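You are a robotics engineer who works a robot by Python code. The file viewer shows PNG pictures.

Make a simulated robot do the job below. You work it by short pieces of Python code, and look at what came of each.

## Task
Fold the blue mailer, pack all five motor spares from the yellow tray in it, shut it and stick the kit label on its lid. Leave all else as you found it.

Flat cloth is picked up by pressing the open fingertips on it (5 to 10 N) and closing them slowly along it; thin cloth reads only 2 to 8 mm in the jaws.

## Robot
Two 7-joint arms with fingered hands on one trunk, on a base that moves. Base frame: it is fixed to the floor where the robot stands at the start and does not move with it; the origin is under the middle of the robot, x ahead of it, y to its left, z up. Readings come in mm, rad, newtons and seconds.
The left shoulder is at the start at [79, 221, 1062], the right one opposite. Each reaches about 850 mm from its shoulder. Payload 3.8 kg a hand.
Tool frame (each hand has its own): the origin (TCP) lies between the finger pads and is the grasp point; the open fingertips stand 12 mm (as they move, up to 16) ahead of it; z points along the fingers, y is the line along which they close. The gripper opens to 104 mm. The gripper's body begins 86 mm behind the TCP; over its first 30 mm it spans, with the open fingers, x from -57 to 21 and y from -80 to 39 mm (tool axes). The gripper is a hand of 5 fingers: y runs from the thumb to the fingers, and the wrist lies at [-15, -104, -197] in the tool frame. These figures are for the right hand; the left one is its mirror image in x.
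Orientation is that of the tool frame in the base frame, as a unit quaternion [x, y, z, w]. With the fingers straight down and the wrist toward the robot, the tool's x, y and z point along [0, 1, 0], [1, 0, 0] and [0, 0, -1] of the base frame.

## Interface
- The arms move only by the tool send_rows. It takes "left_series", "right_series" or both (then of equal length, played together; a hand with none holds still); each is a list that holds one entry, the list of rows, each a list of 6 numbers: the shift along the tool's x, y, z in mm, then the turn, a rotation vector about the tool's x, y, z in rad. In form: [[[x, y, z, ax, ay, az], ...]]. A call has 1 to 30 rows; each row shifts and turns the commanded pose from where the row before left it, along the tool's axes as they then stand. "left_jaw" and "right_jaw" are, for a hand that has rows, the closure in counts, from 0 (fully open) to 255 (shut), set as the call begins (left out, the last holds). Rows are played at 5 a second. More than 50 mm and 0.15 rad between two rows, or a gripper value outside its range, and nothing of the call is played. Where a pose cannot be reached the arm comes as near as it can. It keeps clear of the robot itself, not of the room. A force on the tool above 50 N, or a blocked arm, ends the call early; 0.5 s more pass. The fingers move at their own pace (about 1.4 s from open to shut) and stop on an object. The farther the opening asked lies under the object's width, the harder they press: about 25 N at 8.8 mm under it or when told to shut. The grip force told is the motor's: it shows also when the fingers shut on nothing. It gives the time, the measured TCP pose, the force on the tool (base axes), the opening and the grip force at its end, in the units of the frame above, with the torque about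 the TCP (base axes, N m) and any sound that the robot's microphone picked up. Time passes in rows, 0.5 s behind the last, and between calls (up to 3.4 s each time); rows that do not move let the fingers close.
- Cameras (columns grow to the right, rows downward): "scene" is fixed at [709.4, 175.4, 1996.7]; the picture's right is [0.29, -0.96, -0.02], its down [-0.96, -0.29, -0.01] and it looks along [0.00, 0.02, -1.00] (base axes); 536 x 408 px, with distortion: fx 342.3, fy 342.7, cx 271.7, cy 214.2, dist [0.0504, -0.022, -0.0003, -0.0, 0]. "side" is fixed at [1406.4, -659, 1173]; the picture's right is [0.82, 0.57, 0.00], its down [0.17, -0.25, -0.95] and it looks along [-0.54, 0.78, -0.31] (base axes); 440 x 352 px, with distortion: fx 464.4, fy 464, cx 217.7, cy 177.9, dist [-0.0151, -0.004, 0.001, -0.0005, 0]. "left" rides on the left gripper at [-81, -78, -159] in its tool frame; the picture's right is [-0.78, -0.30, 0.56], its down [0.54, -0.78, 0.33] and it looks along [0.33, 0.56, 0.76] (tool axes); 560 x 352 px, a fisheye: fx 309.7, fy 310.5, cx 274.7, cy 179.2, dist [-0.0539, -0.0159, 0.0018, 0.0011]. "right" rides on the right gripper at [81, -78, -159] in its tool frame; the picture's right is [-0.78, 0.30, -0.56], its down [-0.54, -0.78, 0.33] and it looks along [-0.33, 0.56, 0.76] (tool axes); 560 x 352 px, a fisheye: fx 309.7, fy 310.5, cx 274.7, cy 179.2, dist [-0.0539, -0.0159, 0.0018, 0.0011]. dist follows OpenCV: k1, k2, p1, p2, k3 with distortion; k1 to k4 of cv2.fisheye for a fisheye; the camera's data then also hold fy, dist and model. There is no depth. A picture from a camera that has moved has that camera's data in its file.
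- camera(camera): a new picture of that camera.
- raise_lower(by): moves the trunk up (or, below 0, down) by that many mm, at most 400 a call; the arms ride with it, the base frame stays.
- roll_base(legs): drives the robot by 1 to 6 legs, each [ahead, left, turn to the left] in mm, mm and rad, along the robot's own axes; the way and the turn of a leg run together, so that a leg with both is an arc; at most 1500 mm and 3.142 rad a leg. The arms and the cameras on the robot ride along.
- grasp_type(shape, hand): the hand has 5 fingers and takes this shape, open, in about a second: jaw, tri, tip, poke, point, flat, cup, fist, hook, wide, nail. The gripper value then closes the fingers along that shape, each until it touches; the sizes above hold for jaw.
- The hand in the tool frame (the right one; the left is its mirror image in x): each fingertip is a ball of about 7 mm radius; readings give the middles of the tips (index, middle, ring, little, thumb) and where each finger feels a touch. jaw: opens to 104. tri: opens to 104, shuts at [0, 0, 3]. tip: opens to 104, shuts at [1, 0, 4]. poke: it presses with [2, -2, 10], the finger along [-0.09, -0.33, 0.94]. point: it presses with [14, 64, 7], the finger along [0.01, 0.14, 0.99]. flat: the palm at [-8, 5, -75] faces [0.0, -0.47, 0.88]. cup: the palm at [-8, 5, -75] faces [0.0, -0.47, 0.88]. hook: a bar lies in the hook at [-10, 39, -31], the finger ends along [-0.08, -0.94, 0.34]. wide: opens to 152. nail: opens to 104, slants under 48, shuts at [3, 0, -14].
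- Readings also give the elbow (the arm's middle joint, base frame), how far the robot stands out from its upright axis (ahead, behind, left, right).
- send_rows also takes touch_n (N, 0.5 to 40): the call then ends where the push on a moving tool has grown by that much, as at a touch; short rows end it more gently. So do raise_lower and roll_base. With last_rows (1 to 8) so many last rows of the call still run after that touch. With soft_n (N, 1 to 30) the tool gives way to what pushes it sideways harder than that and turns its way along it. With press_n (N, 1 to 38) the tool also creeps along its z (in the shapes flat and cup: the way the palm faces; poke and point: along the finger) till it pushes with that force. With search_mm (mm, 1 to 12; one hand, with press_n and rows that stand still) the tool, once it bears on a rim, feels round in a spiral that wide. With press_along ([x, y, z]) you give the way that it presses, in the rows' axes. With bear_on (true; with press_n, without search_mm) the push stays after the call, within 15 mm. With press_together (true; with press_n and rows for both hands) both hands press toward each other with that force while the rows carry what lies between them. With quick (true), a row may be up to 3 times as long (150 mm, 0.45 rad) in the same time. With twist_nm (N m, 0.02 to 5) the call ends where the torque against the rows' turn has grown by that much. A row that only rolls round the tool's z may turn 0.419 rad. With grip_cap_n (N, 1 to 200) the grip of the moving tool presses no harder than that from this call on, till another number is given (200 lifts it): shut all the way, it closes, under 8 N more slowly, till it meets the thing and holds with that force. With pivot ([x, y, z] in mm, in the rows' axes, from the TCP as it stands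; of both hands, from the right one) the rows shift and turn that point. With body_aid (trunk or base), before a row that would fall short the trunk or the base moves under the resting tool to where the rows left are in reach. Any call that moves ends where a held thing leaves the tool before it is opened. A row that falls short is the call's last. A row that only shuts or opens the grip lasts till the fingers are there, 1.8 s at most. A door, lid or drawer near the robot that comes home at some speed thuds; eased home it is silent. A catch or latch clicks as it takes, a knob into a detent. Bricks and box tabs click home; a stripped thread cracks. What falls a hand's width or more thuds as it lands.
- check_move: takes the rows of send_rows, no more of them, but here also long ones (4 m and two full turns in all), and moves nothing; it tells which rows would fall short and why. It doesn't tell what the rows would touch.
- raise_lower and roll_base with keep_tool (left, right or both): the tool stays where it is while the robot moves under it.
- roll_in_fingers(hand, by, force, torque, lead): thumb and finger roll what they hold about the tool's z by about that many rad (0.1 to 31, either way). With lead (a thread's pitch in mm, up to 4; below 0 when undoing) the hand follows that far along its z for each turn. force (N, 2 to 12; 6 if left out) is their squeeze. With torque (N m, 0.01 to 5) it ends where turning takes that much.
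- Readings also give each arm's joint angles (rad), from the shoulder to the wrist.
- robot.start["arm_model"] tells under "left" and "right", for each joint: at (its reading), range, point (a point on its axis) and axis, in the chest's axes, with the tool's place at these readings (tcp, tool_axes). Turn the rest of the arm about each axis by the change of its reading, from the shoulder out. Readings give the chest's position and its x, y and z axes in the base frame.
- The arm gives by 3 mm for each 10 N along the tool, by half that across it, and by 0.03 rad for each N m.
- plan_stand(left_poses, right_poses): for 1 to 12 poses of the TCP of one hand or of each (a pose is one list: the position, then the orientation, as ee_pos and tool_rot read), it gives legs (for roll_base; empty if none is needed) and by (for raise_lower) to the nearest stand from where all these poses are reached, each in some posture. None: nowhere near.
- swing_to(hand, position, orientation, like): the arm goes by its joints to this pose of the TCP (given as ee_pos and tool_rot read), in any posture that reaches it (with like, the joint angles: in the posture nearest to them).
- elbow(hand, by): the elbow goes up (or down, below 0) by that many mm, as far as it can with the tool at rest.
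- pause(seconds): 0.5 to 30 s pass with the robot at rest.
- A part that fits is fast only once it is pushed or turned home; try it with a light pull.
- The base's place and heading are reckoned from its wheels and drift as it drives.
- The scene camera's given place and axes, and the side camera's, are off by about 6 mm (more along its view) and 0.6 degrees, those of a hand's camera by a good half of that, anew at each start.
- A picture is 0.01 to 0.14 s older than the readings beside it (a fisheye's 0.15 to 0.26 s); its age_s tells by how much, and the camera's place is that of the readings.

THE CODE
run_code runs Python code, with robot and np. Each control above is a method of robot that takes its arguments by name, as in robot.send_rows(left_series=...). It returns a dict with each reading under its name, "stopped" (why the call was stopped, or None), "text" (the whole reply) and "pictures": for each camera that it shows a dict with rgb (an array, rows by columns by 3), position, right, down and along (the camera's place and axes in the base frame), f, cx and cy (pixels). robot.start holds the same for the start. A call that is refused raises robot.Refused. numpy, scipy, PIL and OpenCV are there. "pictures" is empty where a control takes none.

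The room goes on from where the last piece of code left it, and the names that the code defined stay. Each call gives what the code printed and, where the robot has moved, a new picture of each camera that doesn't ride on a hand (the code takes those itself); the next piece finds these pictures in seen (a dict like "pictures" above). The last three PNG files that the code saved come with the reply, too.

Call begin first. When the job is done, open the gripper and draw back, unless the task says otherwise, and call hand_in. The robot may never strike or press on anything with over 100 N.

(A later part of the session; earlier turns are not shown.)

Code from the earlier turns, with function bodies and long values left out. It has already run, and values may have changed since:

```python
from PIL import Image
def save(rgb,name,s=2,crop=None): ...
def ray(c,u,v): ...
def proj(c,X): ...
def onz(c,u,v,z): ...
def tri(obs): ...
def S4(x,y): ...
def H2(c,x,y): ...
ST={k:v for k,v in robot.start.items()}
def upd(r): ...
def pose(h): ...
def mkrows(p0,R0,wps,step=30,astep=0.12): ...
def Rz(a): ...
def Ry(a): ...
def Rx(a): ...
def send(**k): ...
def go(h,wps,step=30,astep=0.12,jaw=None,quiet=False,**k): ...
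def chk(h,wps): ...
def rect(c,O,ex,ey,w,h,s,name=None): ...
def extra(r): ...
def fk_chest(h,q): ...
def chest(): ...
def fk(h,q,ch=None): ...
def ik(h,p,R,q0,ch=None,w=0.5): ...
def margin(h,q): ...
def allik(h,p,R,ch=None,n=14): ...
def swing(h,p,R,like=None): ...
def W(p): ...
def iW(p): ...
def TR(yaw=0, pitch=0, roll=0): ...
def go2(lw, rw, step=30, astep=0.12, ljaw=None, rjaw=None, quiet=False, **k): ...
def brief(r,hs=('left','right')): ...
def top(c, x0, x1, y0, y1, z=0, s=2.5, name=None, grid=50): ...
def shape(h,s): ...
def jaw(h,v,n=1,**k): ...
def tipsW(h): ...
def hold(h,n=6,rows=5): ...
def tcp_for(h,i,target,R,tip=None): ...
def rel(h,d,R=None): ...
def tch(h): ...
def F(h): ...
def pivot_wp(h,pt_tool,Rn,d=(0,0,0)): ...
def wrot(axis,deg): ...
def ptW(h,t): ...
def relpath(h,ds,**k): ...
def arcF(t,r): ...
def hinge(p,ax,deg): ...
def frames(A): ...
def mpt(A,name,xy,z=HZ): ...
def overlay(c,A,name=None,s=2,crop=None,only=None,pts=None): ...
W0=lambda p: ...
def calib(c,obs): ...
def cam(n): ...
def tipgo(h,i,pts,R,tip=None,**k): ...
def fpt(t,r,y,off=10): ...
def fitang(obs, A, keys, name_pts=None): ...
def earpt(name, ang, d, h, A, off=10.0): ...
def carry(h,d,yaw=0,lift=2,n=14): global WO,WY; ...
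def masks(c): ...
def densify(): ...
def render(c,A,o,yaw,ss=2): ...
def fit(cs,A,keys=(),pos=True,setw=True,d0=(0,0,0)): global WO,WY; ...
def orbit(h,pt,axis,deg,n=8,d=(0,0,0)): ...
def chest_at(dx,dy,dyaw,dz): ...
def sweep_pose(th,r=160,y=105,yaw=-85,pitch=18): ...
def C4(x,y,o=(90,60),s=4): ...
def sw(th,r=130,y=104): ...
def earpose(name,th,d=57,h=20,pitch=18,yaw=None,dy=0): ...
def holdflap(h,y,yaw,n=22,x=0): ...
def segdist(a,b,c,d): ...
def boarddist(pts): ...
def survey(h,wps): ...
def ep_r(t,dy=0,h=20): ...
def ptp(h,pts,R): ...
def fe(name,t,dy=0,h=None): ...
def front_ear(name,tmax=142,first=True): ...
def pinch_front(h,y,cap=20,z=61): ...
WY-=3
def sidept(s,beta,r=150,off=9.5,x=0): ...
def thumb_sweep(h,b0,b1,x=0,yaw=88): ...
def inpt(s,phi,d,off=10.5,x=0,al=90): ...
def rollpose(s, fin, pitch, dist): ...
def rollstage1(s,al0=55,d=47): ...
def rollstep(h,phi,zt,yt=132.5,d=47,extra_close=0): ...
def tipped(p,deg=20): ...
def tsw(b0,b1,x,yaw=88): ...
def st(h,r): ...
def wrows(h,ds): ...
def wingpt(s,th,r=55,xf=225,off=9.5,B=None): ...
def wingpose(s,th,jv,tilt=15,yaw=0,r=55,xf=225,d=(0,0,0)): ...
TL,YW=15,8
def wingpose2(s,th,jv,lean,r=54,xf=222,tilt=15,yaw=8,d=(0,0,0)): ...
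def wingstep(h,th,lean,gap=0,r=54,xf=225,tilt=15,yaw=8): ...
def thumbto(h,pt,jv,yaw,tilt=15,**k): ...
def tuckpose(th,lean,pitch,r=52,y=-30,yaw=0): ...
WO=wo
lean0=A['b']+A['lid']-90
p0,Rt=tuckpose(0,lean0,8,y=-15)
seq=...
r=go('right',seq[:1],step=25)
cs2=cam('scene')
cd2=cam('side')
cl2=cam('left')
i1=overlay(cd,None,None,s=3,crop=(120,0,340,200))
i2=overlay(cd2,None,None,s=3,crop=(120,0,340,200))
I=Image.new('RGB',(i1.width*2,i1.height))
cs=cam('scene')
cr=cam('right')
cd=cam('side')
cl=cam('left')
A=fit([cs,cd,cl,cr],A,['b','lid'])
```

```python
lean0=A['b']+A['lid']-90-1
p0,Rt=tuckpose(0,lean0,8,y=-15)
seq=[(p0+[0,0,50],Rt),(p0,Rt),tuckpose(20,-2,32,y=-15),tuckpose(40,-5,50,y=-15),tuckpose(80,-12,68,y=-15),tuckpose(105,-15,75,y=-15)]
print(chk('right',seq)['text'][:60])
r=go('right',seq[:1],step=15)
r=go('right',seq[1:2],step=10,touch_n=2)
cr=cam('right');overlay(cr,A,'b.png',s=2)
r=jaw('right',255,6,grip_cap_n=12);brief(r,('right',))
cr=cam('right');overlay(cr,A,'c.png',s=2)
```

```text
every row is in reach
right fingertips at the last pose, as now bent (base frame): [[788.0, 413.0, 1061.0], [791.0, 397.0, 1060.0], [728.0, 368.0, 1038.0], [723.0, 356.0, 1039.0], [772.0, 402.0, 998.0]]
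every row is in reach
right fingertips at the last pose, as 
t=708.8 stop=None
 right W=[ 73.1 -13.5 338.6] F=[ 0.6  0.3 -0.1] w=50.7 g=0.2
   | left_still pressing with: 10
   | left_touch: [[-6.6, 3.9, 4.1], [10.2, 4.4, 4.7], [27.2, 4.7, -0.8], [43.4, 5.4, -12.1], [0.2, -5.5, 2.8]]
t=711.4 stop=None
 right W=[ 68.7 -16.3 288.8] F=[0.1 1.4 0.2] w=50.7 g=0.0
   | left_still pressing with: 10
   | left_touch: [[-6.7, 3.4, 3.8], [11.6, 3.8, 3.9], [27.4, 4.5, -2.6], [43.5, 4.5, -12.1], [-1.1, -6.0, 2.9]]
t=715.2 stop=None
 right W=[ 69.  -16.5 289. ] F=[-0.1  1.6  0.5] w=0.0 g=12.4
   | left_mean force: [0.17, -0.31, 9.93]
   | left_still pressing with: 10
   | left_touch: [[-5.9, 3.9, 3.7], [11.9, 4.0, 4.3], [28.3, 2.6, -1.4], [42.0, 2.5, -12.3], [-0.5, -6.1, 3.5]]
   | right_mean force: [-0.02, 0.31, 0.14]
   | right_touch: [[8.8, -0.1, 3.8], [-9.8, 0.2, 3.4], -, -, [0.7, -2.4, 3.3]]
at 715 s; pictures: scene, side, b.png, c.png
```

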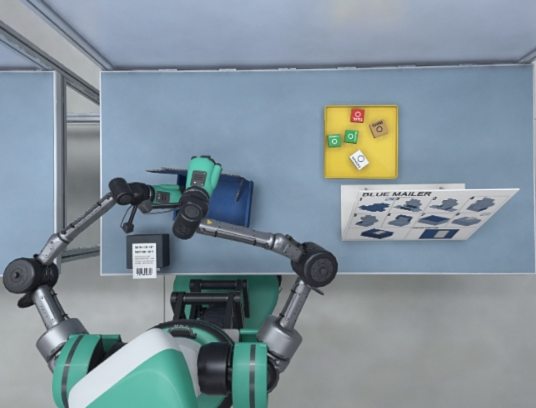

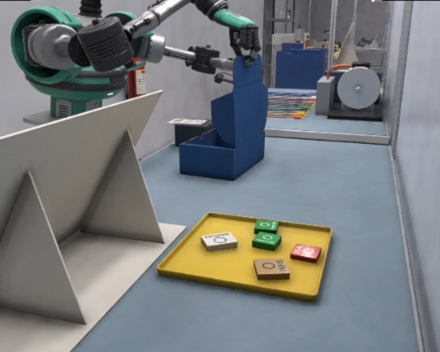

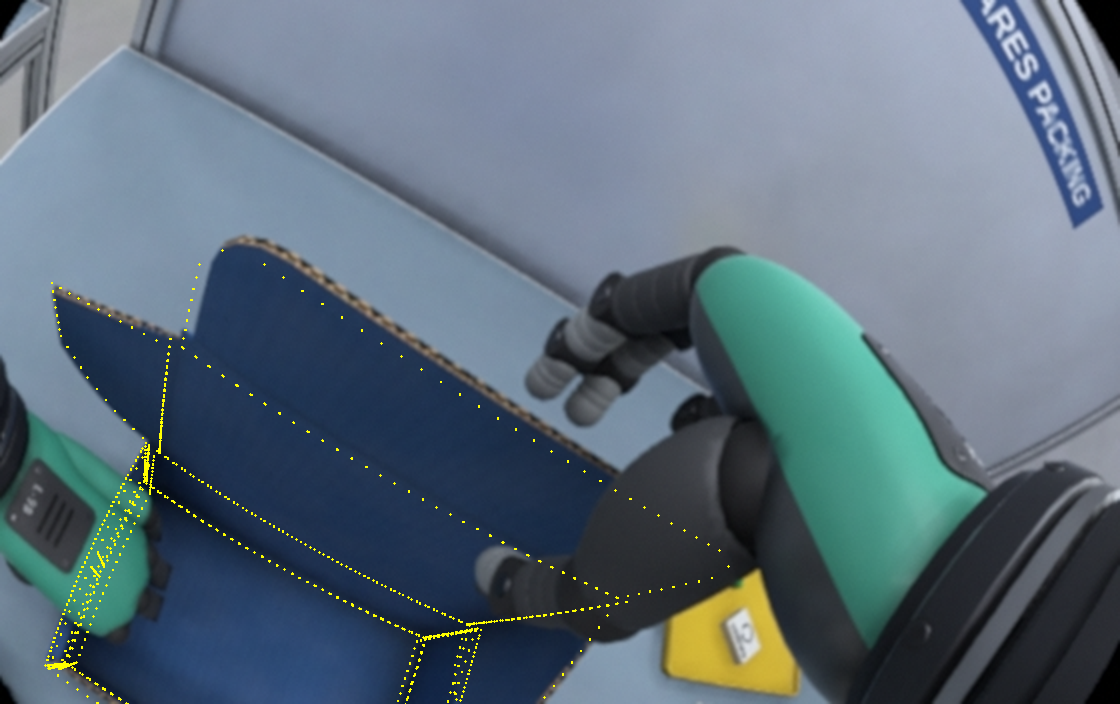

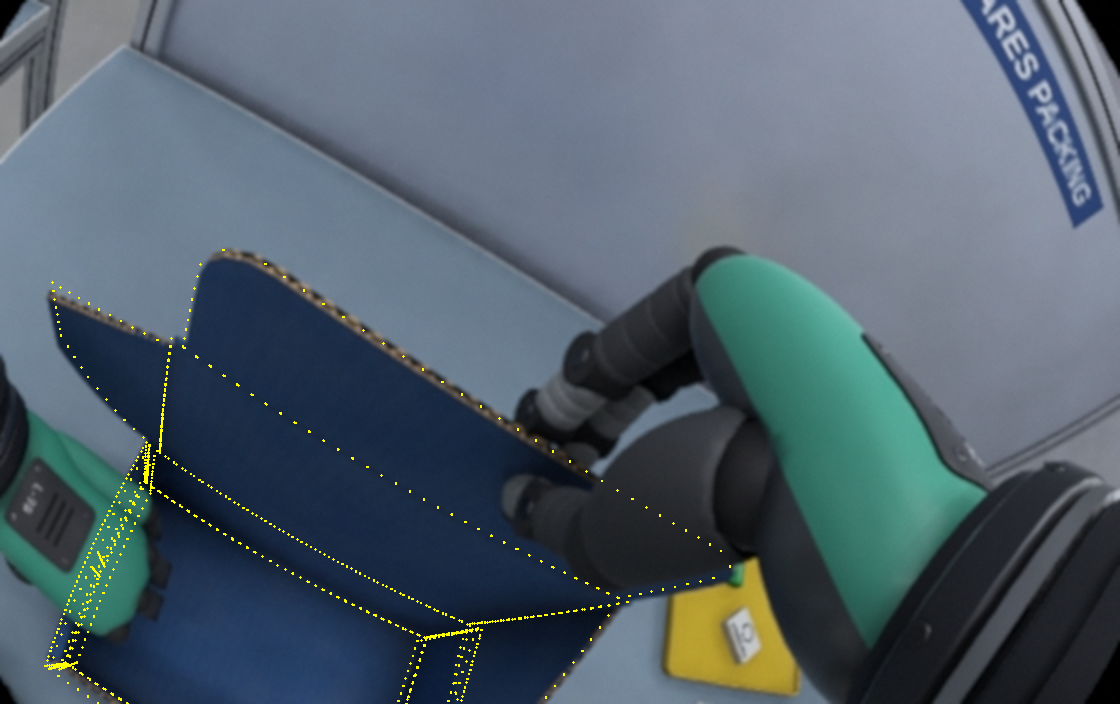

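```python
S=[(5,2,17),(12,2,27),(20,1,38),(30,0,46),(40,-2,52),(48,-3.5,56),(55,-5,60),(63,-6.5,63),(70,-8,66),(78,-9.5,69),(85,-11,72),(92,-12,74),(100,-13,76),(106,-14,78)]
wp=[tuckpose(t,l,p,y=-16) for t,l,p in S]
r=go('right',wp[:5],step=6,astep=0.08)
print(F('left'))
cr=cam('right');cd=cam('side');B={**A,'tk':40,'b':88,'lid':0}
overlay(cr,B,'c.png',s=2);overlay(cd,B,'b.png',s=4,crop=(150,20,330,200))
```

```text
t=718.3 stop=None
 right W=[ 48.2 -15.3 281. ] F=[-3.1 -0.8  8.1] w=0.0 g=12.1
   | left_still pressing with: 10
   | left_touch: [[-5.1, 4.3, 4.8], [11.7, 4.0, 3.3], [28.1, 3.0, -0.4], [42.8, 3.3, -12.4], [-0.2, -6.4, 2.6]]
   | right_touch: [[10.0, 8.4, -15.2], [-9.5, 1.1, 1.9], -, -, [0.1, -3.1, 3.6]]
[1.7 0.3 8.5]
at 718 s; pictures: scene, side, c.png, b.png
```

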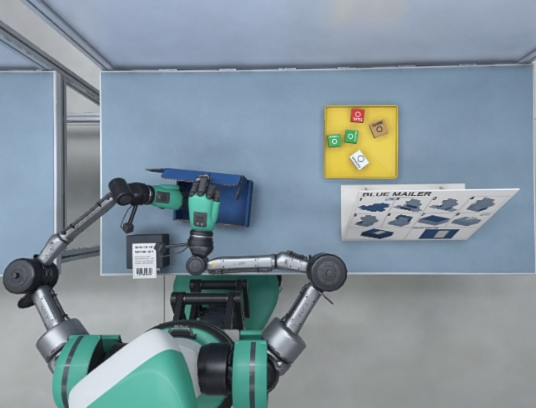

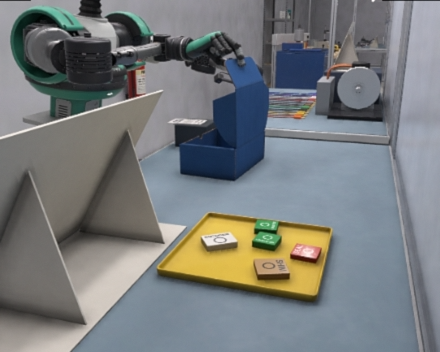

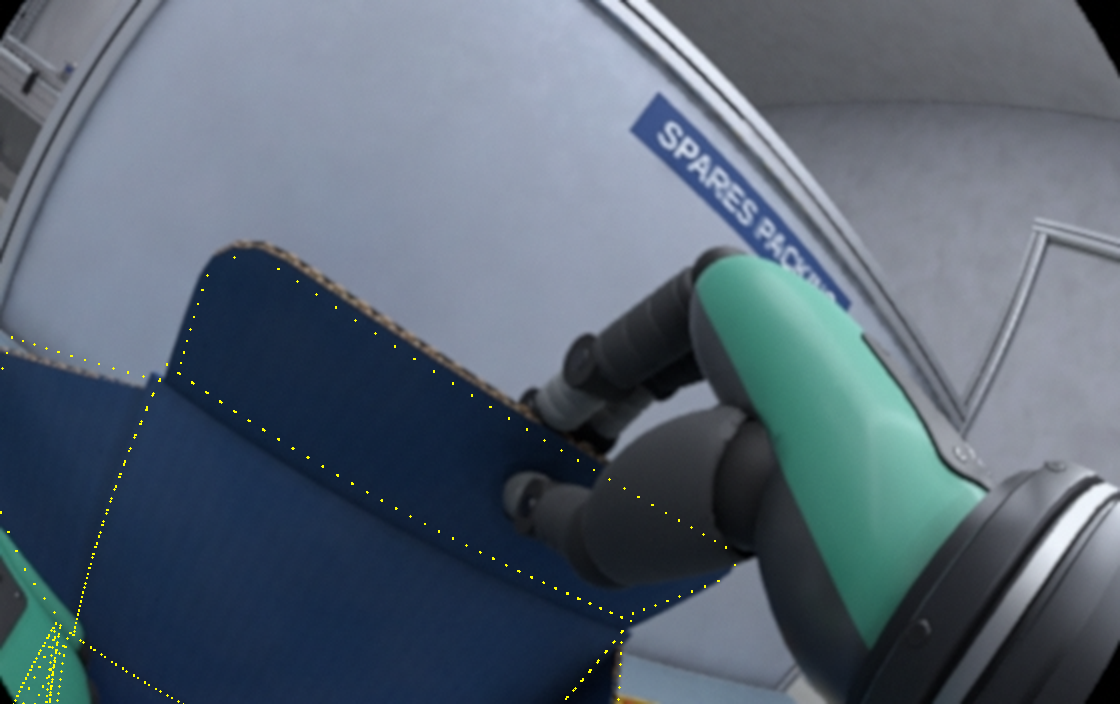

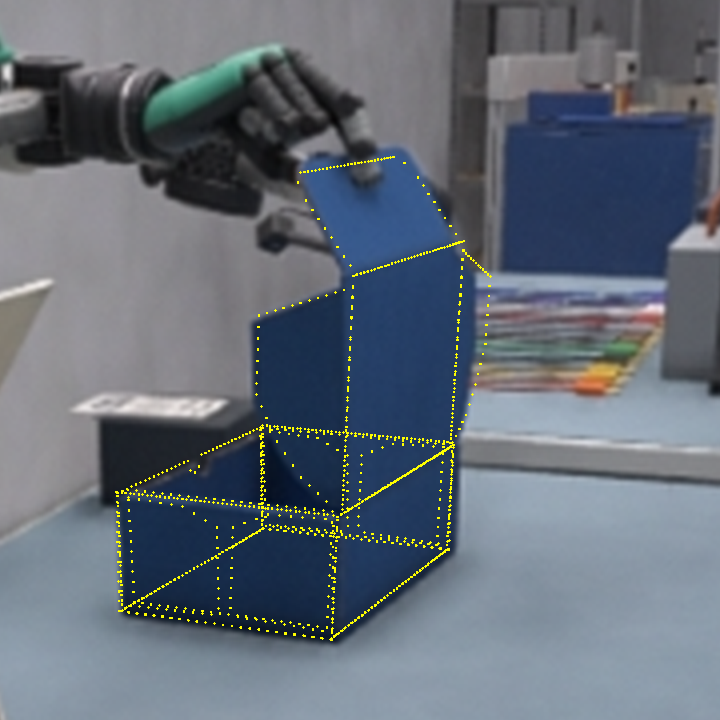

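```python
r=go('right',wp[5:11],step=7,astep=0.08)
print(F('left'))
cr=cam('right');cd=cam('side');B={**A,'tk':85,'b':85,'lid':-6}
overlay(cr,B,'c.png',s=2);overlay(cd,B,'b.png',s=4,crop=(150,20,330,200))
```

```text
t=720.2 stop=None
 right W=[ 58.9 -14.2 245. ] F=[0.2 0.1 4.7] w=0.0 g=12.1
   | left_still pressing with: 10
   | left_touch: [[-5.2, 4.0, 4.4], [12.1, 2.4, 4.3], [28.0, 3.5, -1.5], [42.6, 3.3, -12.5], [0.0, -6.2, 2.8]]
   | right_touch: [[9.7, 0.2, 5.8], [-9.4, 0.0, 4.5], -, -, [1.0, -2.8, 2.0]]
[ 0.6 -0.9 11.1]
at 720 s; pictures: scene, side, c.png, b.png
```

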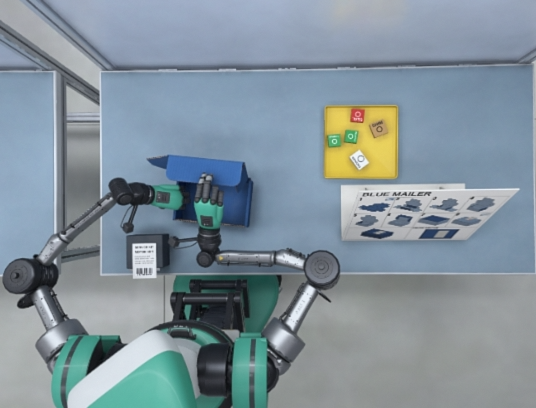

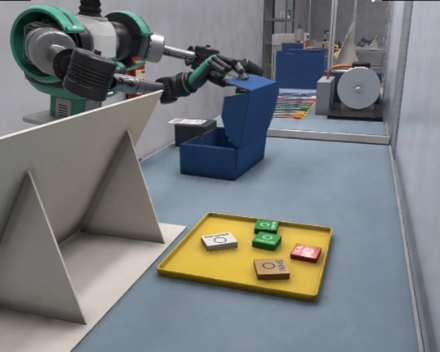

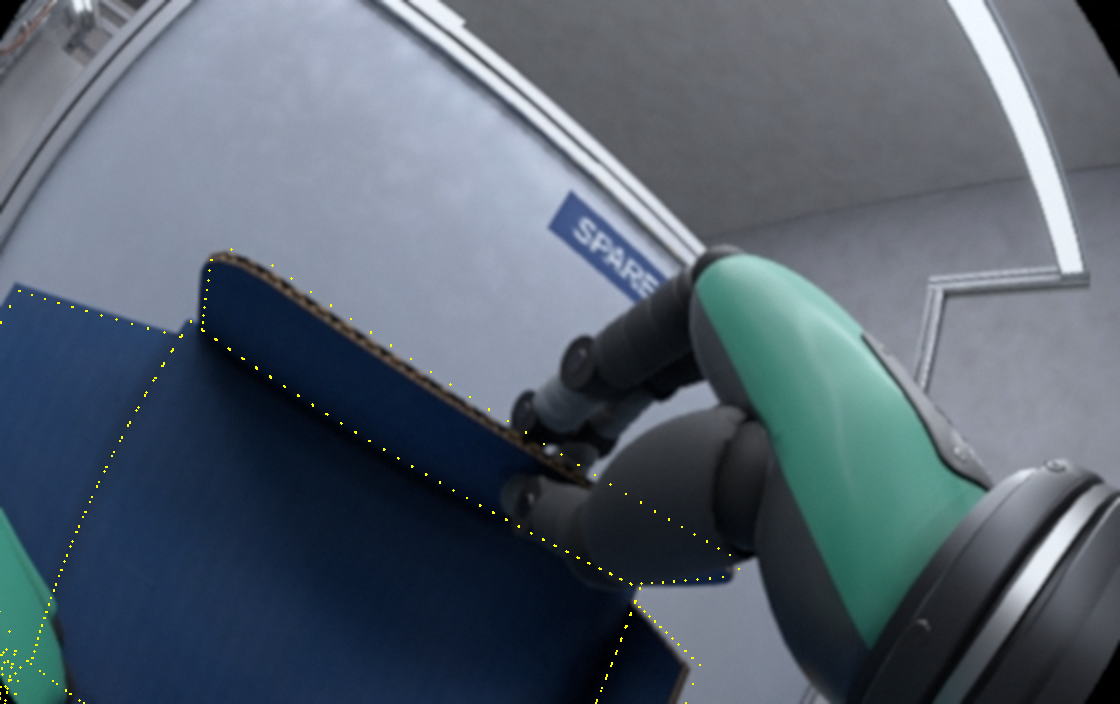

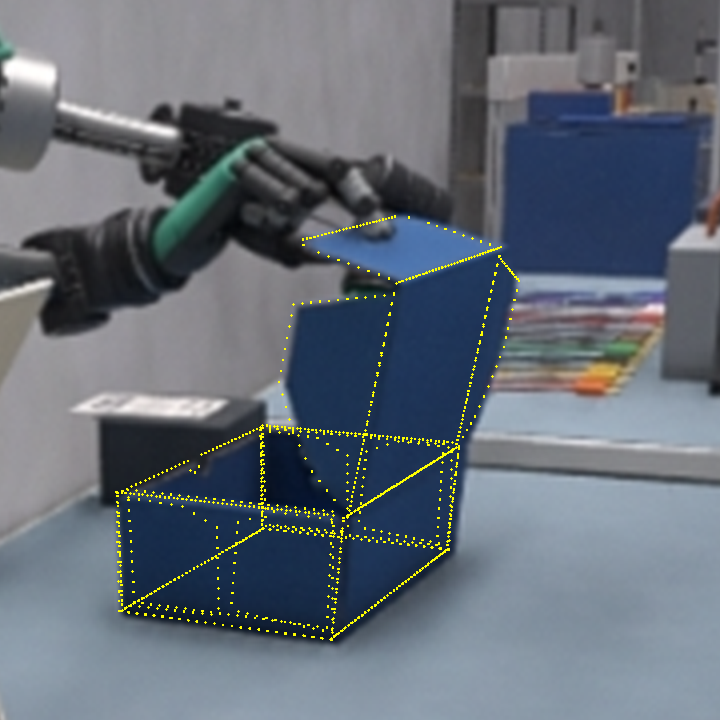

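```python
r=go('right',wp[11:],step=7,astep=0.08)
cd=cam('side');B={**A,'tk':106,'b':85,'lid':-9}
overlay(cd,B,'a.png',s=4,crop=(150,20,330,200))
r=go('right',[tuckpose(t,l,p,y=-16) for t,l,p in[(98,-12,76),(88,-9,73),(78,-5,70),(70,-2,68)]],step=7,astep=0.08)
r=jaw('right',120,4)
r=send(right_series=[[[0,0,-15,0,0,0]]*5]);brief(r,('right',))
cs=cam('scene');cr=cam('right');cd=cam('side');cl=cam('left')
A.update(tk=70,b=87,lid=0)
A=fit([cs,cd,cl,cr],A,['b','lid','tk'])
overlay(cr,A,'c.png',s=2);overlay(cd,A,'b.png',s=4,crop=(150,20,330,200))
```

```text
t=721.5 stop=None
 right W=[ 63.7 -15.9 226.8] F=[-1.6  2.5  5.3] w=0.0 g=12.0
   | left_still pressing with: 10
   | left_touch: [[-5.7, 3.6, 4.1], [10.6, 2.6, 3.9], [27.6, 2.3, -1.3], [43.1, 2.3, -13.4], [-0.4, -6.4, 2.4]]
   | right_touch: [[8.4, 0.4, 5.2], [-8.2, 1.0, 4.3], -, -, [1.5, -4.2, 0.2]]
t=723.4 stop=None
 right W=[ 34.6 -15.3 251.7] F=[1.1 4.9 1.3] w=0.0 g=12.0
   | left_still pressing with: 10
   | left_touch: [[-6.3, 4.0, 4.5], [10.5, 3.2, 4.8], [26.9, 2.7, -0.9], [42.1, 3.4, -12.4], [0.0, -5.9, 3.5]]
   | right_touch: [[7.7, -1.1, 3.8], [-9.2, -1.5, 4.0], -, -, [1.8, -3.9, 1.6]]
t=727.6 stop=None
 right W=[-34.2 -17.  280.3] F=[ 0.6  0.4 -1. ] w=55.2 g=0.0
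   | left_still pressing with: 10
   | left_touch: [[-6.0, 4.3, 4.0], [11.4, 3.7, 3.9], [27.2, 3.1, -1.8], [42.6, 2.0, -13.5], [0.8, -5.8, 2.7]]
fit [9.5 1.5 2.1] {'b': np.float64(87.1), 'lid': np.float64(-2.2), 'tk': np.float64(71.2)} 6953
at 728 s; pictures: scene, side, a.png, c.png, b.png
```

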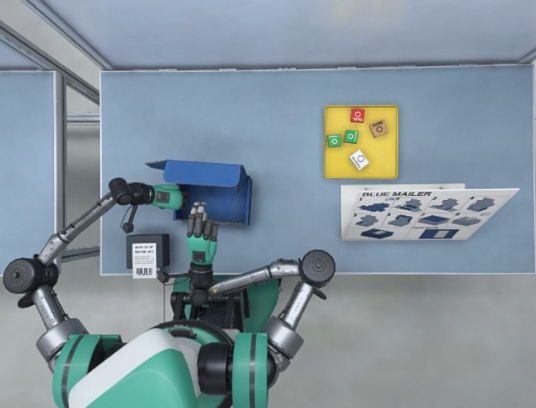

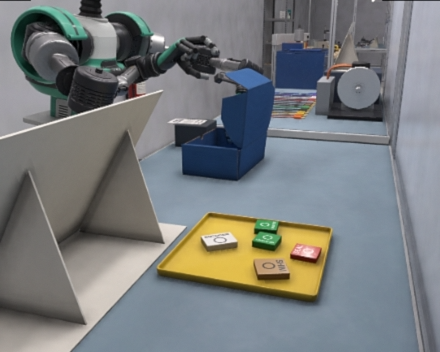

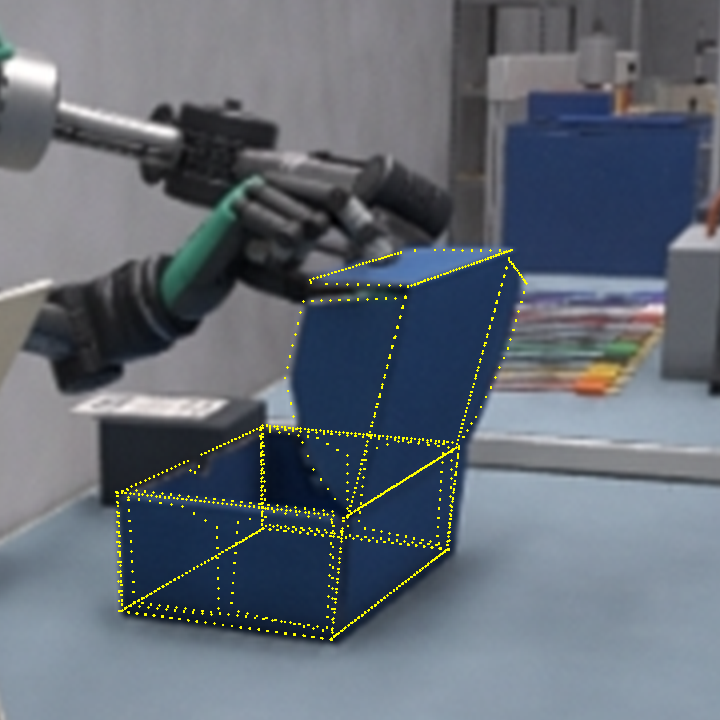

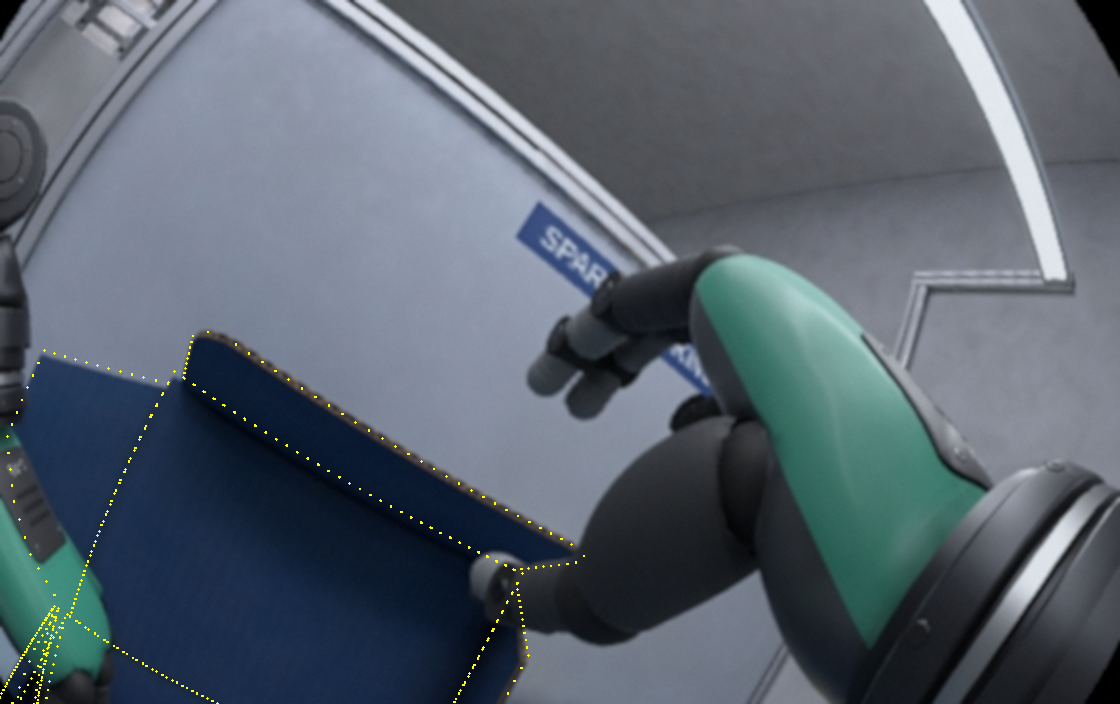

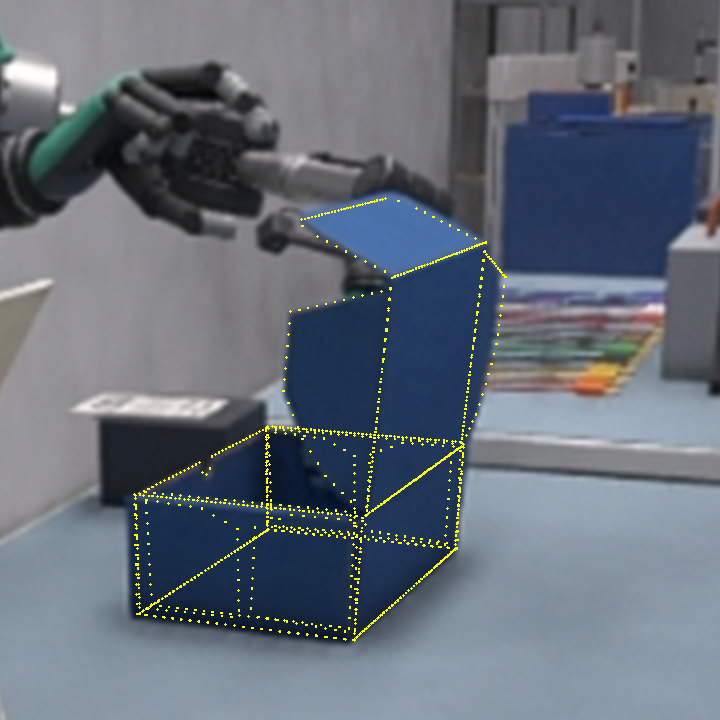

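```python
A['f']=91
r=go('right',[(W([-65,-30,210]),TR(0,30)),(W([-75,-30,150]),TR(0,0))],step=20,astep=0.1,jaw=160)
cr=cam('right');overlay(cr,A,'c.png',s=2)
pinch_front('right',-30,cap=20,z=58)
r=relpath('left',[[0,0,2]],step=3,quiet=True)
r=jaw('left',150,4)
r=relpath('left',[[0,0,85]],step=20)
r=hold('right',14,6)
cs=cam('scene');cr=cam('right');cd=cam('side');cl=cam('left')
A=fit([cs,cd,cl,cr],A,['b','lid','tk'])
print(WO,WY,tipsW('right').round().tolist())
overlay(cl,A,'b.png',s=2)
TL,YW=15,8
seq=[(W([-20,220,170]),TR(-70,0,-10)),(W([60,260,190]),TR(-40,0,-40)),wingpose(1,0,0,TL,YW,d=(18,60,25)),wingpose(1,0,0,TL,YW,d=(10,0,0)),wingpose2(1,50,0,17),wingpose2(1,90,0,9),wingpose2(1,120,140,5),wingpose2(1,142,170,5,yaw=-20)]
print(chk('left',seq)['text'][:600]);survey('left',seq)
```

```text
t=728.3 stop=None
 right W=[-43.5 -17.  280. ] F=[-0.2 -0.8  0.7] w=42.6 g=0.0
   | left_still pressing with: 10
   | left_touch: [[-5.8, 4.0, 3.7], [10.4, 3.7, 3.9], [26.4, 1.1, -2.0], [41.7, 2.0, -13.5], [-0.4, -5.9, 3.5]]
   | right hand out of reach, approached as far as the arm can: row 1 (row 1: joint 4 at its end (1 is at the shoulder); short by 10.0 mm and 0.087 rad)
right hand would fall short: row 1, 2, 3 (row 1: joint 4 at its end (1 is at the shoulder); short by 45.0 mm and 0.367 rad; another posture of the arm reaches the last pose; with body_aid the robot looks for a place from which the rows are in reach)
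right fingertips at the last pose, as now bent (base frame): [[674.0, 376.0, 854.0], [678.0, 359.0, 854.0], [648.0, 336.0, 914.0], [650.0, 325.0, 920.0], [621.0, 356.0, 855.0]]
Traceback (most recent call last):
  File "code116", line 5, in <module>
    pinch_front('right',-30,cap=20,z=58)
    ~~~~~~~~~~~^^^^^^^^^^^^^^^^^^^^^^^^^
  File "code65", line 6, in pinch_front
    if 'every row' not in r['text']: raise Exception('reach')
                                     ^^^^^^^^^^^^^^^^^^^^^^^^
Exception: reach
at 728 s; pictures: scene, side, c.png
```

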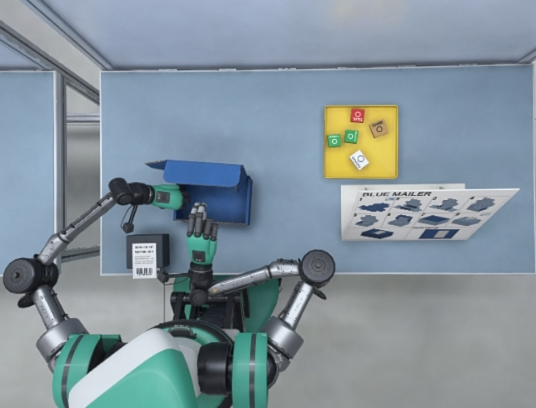

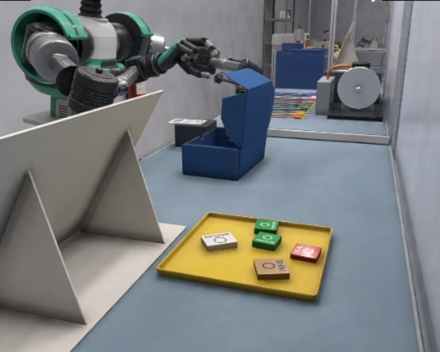

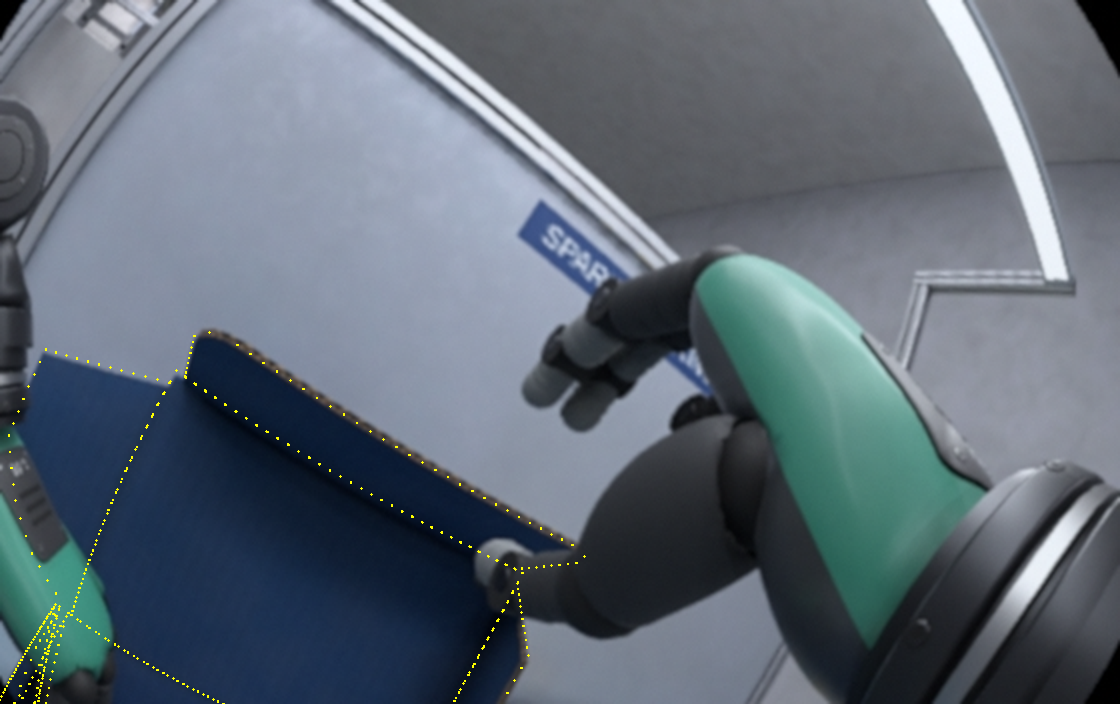

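```python
wp=[(W([-40,-10,215]),TR(0,66)),(W([-38,-10,165]),TR(0,40)),(W([-55,-15,150]),TR(0,15)),(W([-73,-28,140]),TR(0,0))]
c=chk('right',wp+[(W([-74,-28,58]),TR(0,0))]);print(c['text'][:300])
if 'every row' in c['text']:
    r=go('right',wp,step=20,astep=0.1,jaw=160)
    cr=cam('right');overlay(cr,A,'c.png',s=2)
```

```text
every row is in reach
right fingertips at the last pose, as now bent (base frame): [[676.0, 378.0, 854.0], [680.0, 362.0, 854.0], [650.0, 339.0, 914.0], [652.0, 328.0, 920.0], [623.0, 359.0, 855.0]]
every row is in reach
right fingertips at the last pose, as now bent (base frame): [[676.0, 378.0, 854.0], [680.0, 362.0, 854.0], [650.0, 339.0, 914.0], [652.0, 328.0, 920.0], [623.0, 359.0, 855.0]]
t=732.2 stop=None
 right W=[-73.3 -29.3 139.6] F=[-1.2 -0.1 -0.2] w=37.7 g=0.1
   | left_still pressing with: 10
   | left_touch: [[-4.1, 4.4, 3.0], [9.8, 2.8, 3.4], [27.3, 3.0, -2.1], [41.9, 1.7, -12.7], [-0.1, -5.9, 3.3]]
at 732 s; pictures: scene, side, c.png
```

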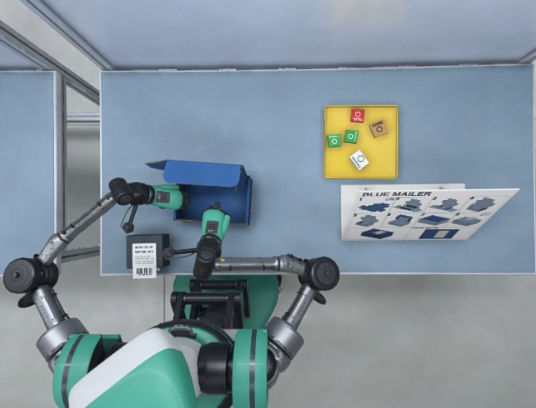

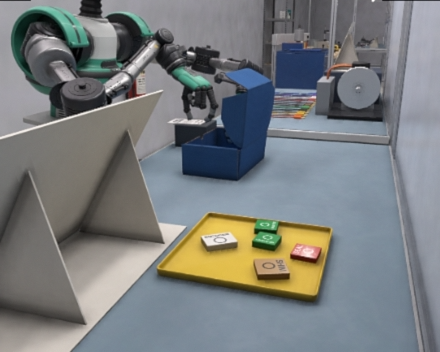

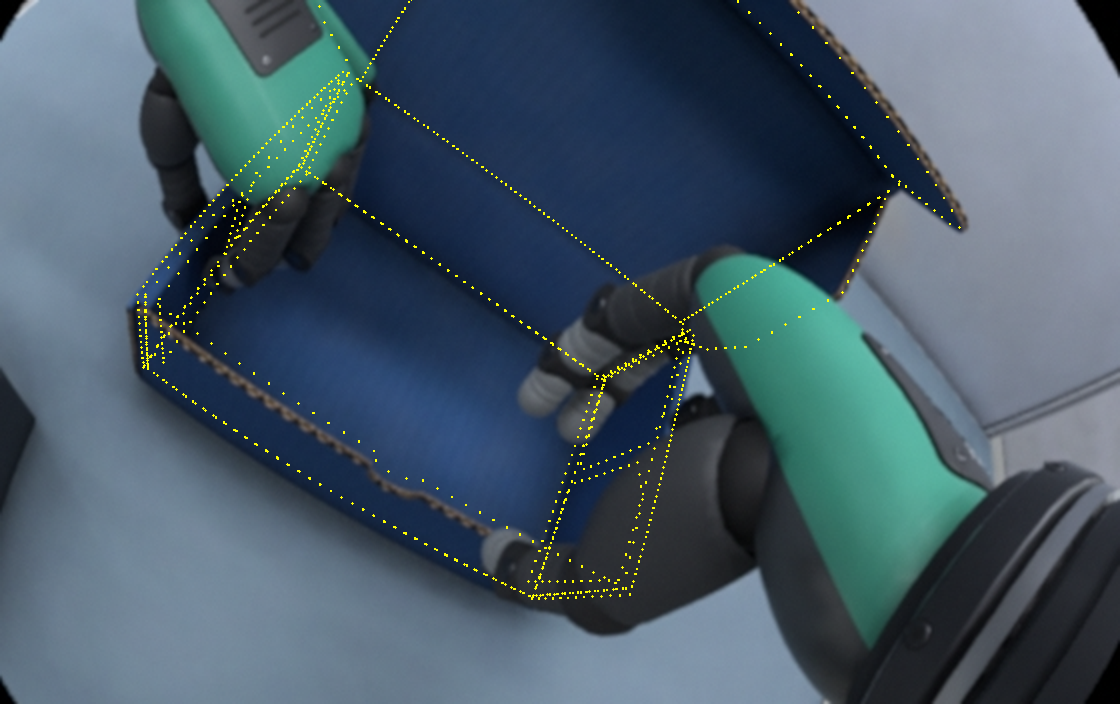

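```python
A['f']=88.5
pinch_front('right',-28,cap=20,z=58)
r=relpath('left',[[0,0,2]],step=3,quiet=True)
r=jaw('left',150,4)
r=relpath('left',[[0,0,85]],step=20)
r=hold('right',14,6)
cs=cam('scene');cr=cam('right');cd=cam('side');cl=cam('left')
A=fit([cs,cd,cl,cr],A,['b','lid','tk'])
print(WO,WY,tipsW('right').round().tolist())
overlay(cl,A,'b.png',s=2)
TL,YW=15,8
seq=[(W([-20,220,170]),TR(-70,0,-10)),(W([60,260,190]),TR(-40,0,-40)),wingpose(1,0,0,TL,YW,d=(18,60,25)),wingpose(1,0,0,TL,YW,d=(10,0,0)),wingpose2(1,50,0,17),wingpose2(1,90,0,9),wingpose2(1,120,140,5),wingpose2(1,142,170,5,yaw=-20)]
print(chk('left',seq)['text'][:600]);survey('left',seq)
```

```text
every row is in reach
right fingertips at the last pose, as now bent (base frame): [[671.0, 379.0, 853.0], [674.0, 362.0, 854.0], [645.0, 339.0, 913.0], [646.0, 327.0, 919.0], [620.0, 359.0, 855.0]]
t=738.8 stop=None
 right W=[-79.3 -30.6  58.3] F=[ 2.6 -0.4  0. ] w=0.2 g=20.0
   | left_mean force: [-1.31, 1.19, 10.06]
   | left_still pressing with: 10
   | left_touch: [[-5.3, 4.3, 3.4], [10.8, 2.6, 3.9], [27.6, 3.3, -1.7], [42.6, 2.5, -13.3], [-0.4, -6.7, 3.3]]
   | right_mean force: [1.27, -0.01, -0.02]
   | right_touch: [[8.7, 1.5, 3.6], [-8.1, 1.1, 3.8], -, -, [1.2, -3.0, 2.5]]
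t=744.1 stop=None
 left W=[-23.9 113.2 133.4] F=[ 0.7  0.4 -0.6] w=41.2 g=0.1
   | right_touch: [[9.2, 1.9, 5.1], [-9.3, 0.6, 5.4], -, -, [1.2, -0.4, 2.7]]
t=745.5 stop=None
 right W=[-79.7 -29.6  57.5] F=[-1.1 -0.4 12.5] w=0.2 g=19.6
   | left_mean force: [0.02, 0.16, 0.02]
   | right_mean force: [-1.25, -0.91, 11.81]
   | right_still pressing with: 14
   | right_touch: [[8.3, 0.7, 4.0], [-11.6, 1.3, 3.9], -, -, [0.0, -1.5, 2.8]]
fit [-3.5 -1.7 -0.5] {'b': np.float64(85.2), 'lid': np.float64(-0.6), 'tk': np.float64(70.9)} 5427
[713.28 406.17 801.  ] 12.281971762206606 [[-70.0, -21.0, 54.0], [-71.0, -41.0, 54.0], [-80.0, -54.0, 123.0], [-82.0, -66.0, 127.0], [-82.0, -29.0, 56.0]]
every row is in reach
left fingertips at the last pose, as now bent (base frame): [[779.0, 511.0, 951.0], [776.0, 515.0, 935.0], [772.0, 522.0, 920.0], [766.0, 536.0, 908.0], [729.0, 483.0, 946.0]]
every row is in reach
left fingertips at the last pose, as now bent (base frame): [[779.0, 511.0, 951.0], [776.0, 515.0, 935.0], [772.0, 522.0, 920.0], [766.0, 536.0, 908.0], [729.0, 483.0, 946.0]]
0.0 [ 1.53  1.01 -1.23  1.68  2.   -1.33 -0.62] el [-298.  482.  304.] wr [-10. 335. 362.] cam [-96. 275. 341.] board 778 975
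0.0 [ 1.52  0.83 -1.2   1.09  2.21 -1.41 -0.33] el [-258.  450.  296.] wr [ 69. 433. 331.] cam [ 26. 341. 364.] board 871 932
0.0 [ 1.32  0.59 -1.04  0.75  2.49 -1.05 -0.1 ] el [-228.  397.  242.] wr [ 99. 426. 212.] cam [117. 361. 295.] board 853 868
0.0 [ 1.24  0.59 -1.06  0.93  2.48 -0.88 -0.07] el [-235.  396.  222.] wr [ 91. 366. 187.] cam [109. 301. 270.] board 807 866
0.0 [ 1.07  0.87 -1.07  1.44  2.5  -0.65 -0.01] el [-301.  456.  213.] wr [ 10. 353. 176.] cam [ 27. 288. 259.] board 792 940
0.0 [ 1.09  0.87 -1.11  1.54  2.46 -0.55  0.05] el [-299.  456.  215.] wr [ -1. 320. 181.] cam [ 17. 255. 264.] board 759 940
0.0 [ 1.1   0.9  -1.16  1.66  2.42 -0.45  0.11] el [-305.  462.  219.] wr [-22. 296. 185.] cam [ -5. 231. 268.] board 735 948
0.0 [ 1.4   1.01 -1.65  2.03  2.81  0.42 -0.05] el [-305.  480.  270.] wr [-108.  230.  185.] cam [-62. 181. 268.] board 678 971
at 746 s; pictures: scene, side, b.png
```

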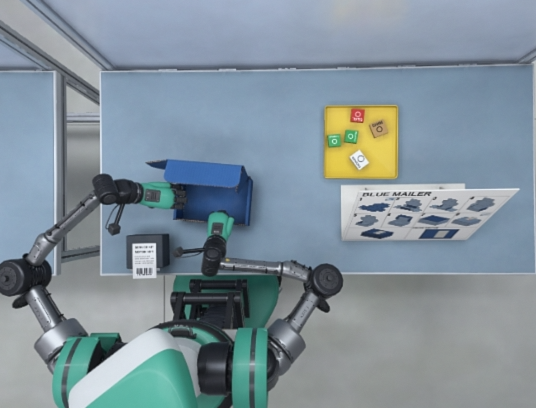

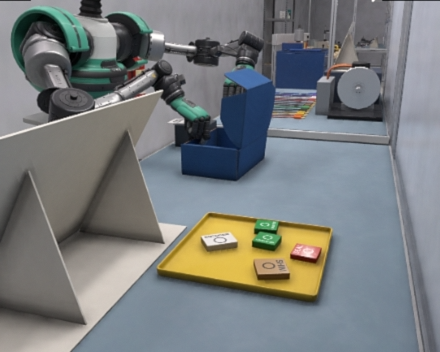

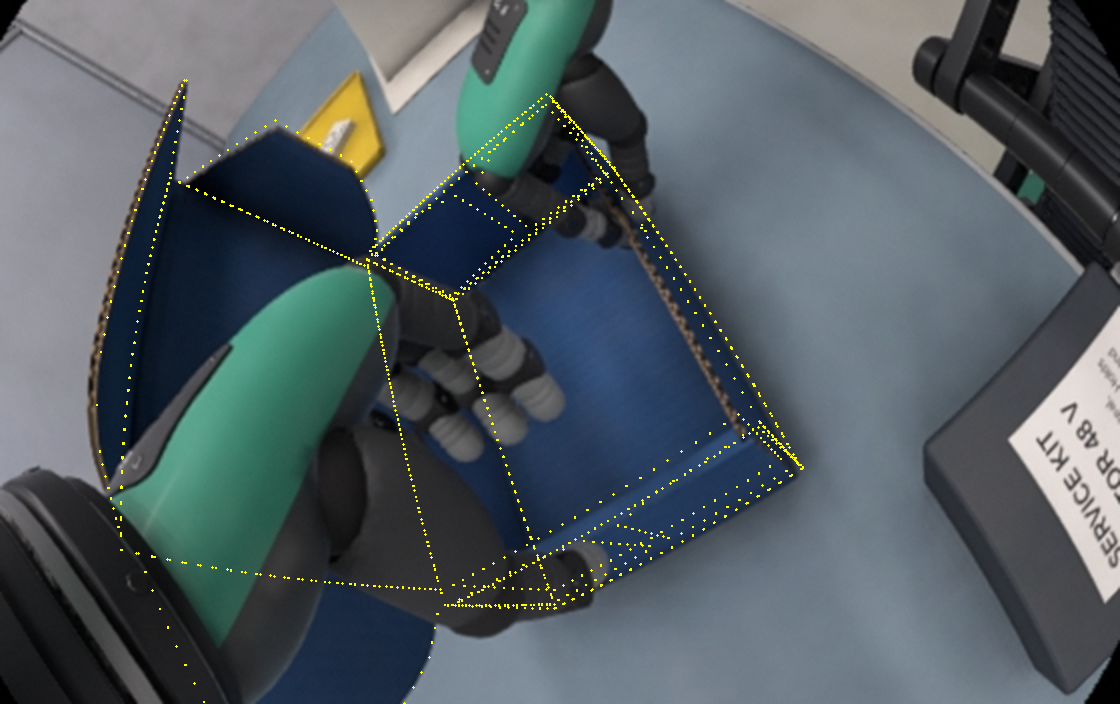

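```python
r=go('left',seq[:2],step=25,astep=0.1,quiet=True)
r=go('left',seq[2:3],step=25,astep=0.1,jaw=0)
cl=cam('left');overlay(cl,A,'b.png',s=2)
sched=[(0,0),(7,4),(15,9),(22,13),(30,16),(40,17),(50,17),(60,16),(70,14),(80,12),(90,9)]
wp=[seq[3]]+[wingpose2(1,t,0,l,r=55) for t,l in sched]
print([iW(p+R.apply([0,-59.3,2.3])).round().tolist() for p,R in wp])
r=go('left',wp,step=10,astep=0.08)
print(tipsW('left').round().tolist(),F('right'))
cl=cam('left');cs=cam('scene');cr=cam('right')
B={**A,'b':90,'lid':5,'wl':90}
overlay(cl,B,'c.png',s=2);overlay(cs,B,'a.png',s=4,crop=(80,110,300,270))
```

```text
t=751.6 stop=None
 left W=[175.4 218.5 176.1] F=[-0.5 -0.3  0.5] w=95.1 g=0.1
   | right_still pressing with: 14
   | right_touch: [[10.2, 0.2, 4.2], [-7.8, 0.4, 4.1], -, -, [-0.6, -2.4, 3.4]]
[[108.0, 165.0, 150.0], [96.0, 165.0, 147.0], [79.0, 165.0, 148.0], [65.0, 165.0, 148.0], [54.0, 164.0, 146.0], [44.0, 162.0, 143.0], [34.0, 158.0, 141.0], [26.0, 152.0, 139.0], [20.0, 145.0, 138.0], [17.0, 137.0, 139.0], [15.0, 128.0, 141.0], [15.0, 119.0, 143.0]]
t=757.5 stop=None
 left W=[ 73.5 115.1 144.4] F=[ 2.   2.  -0.4] w=97.0 g=0.1
   | left_touch: [-, -, -, -, [-0.6, -62.7, 5.2]]
   | right_still pressing with: 14
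   | right_touch: [[0.7, 1.6, 2.8], [-6.1, 3.1, 3.7], -, -, [-1.1, -2.7, 2.7]]
[[131.0, 103.0, 150.0], [132.0, 106.0, 132.0], [134.0, 114.0, 118.0], [135.0, 136.0, 108.0], [11.0, 125.0, 144.0]] [-0.5  0.8 13.5]
at 758 s; pictures: scene, side, b.png, c.png, a.png
```

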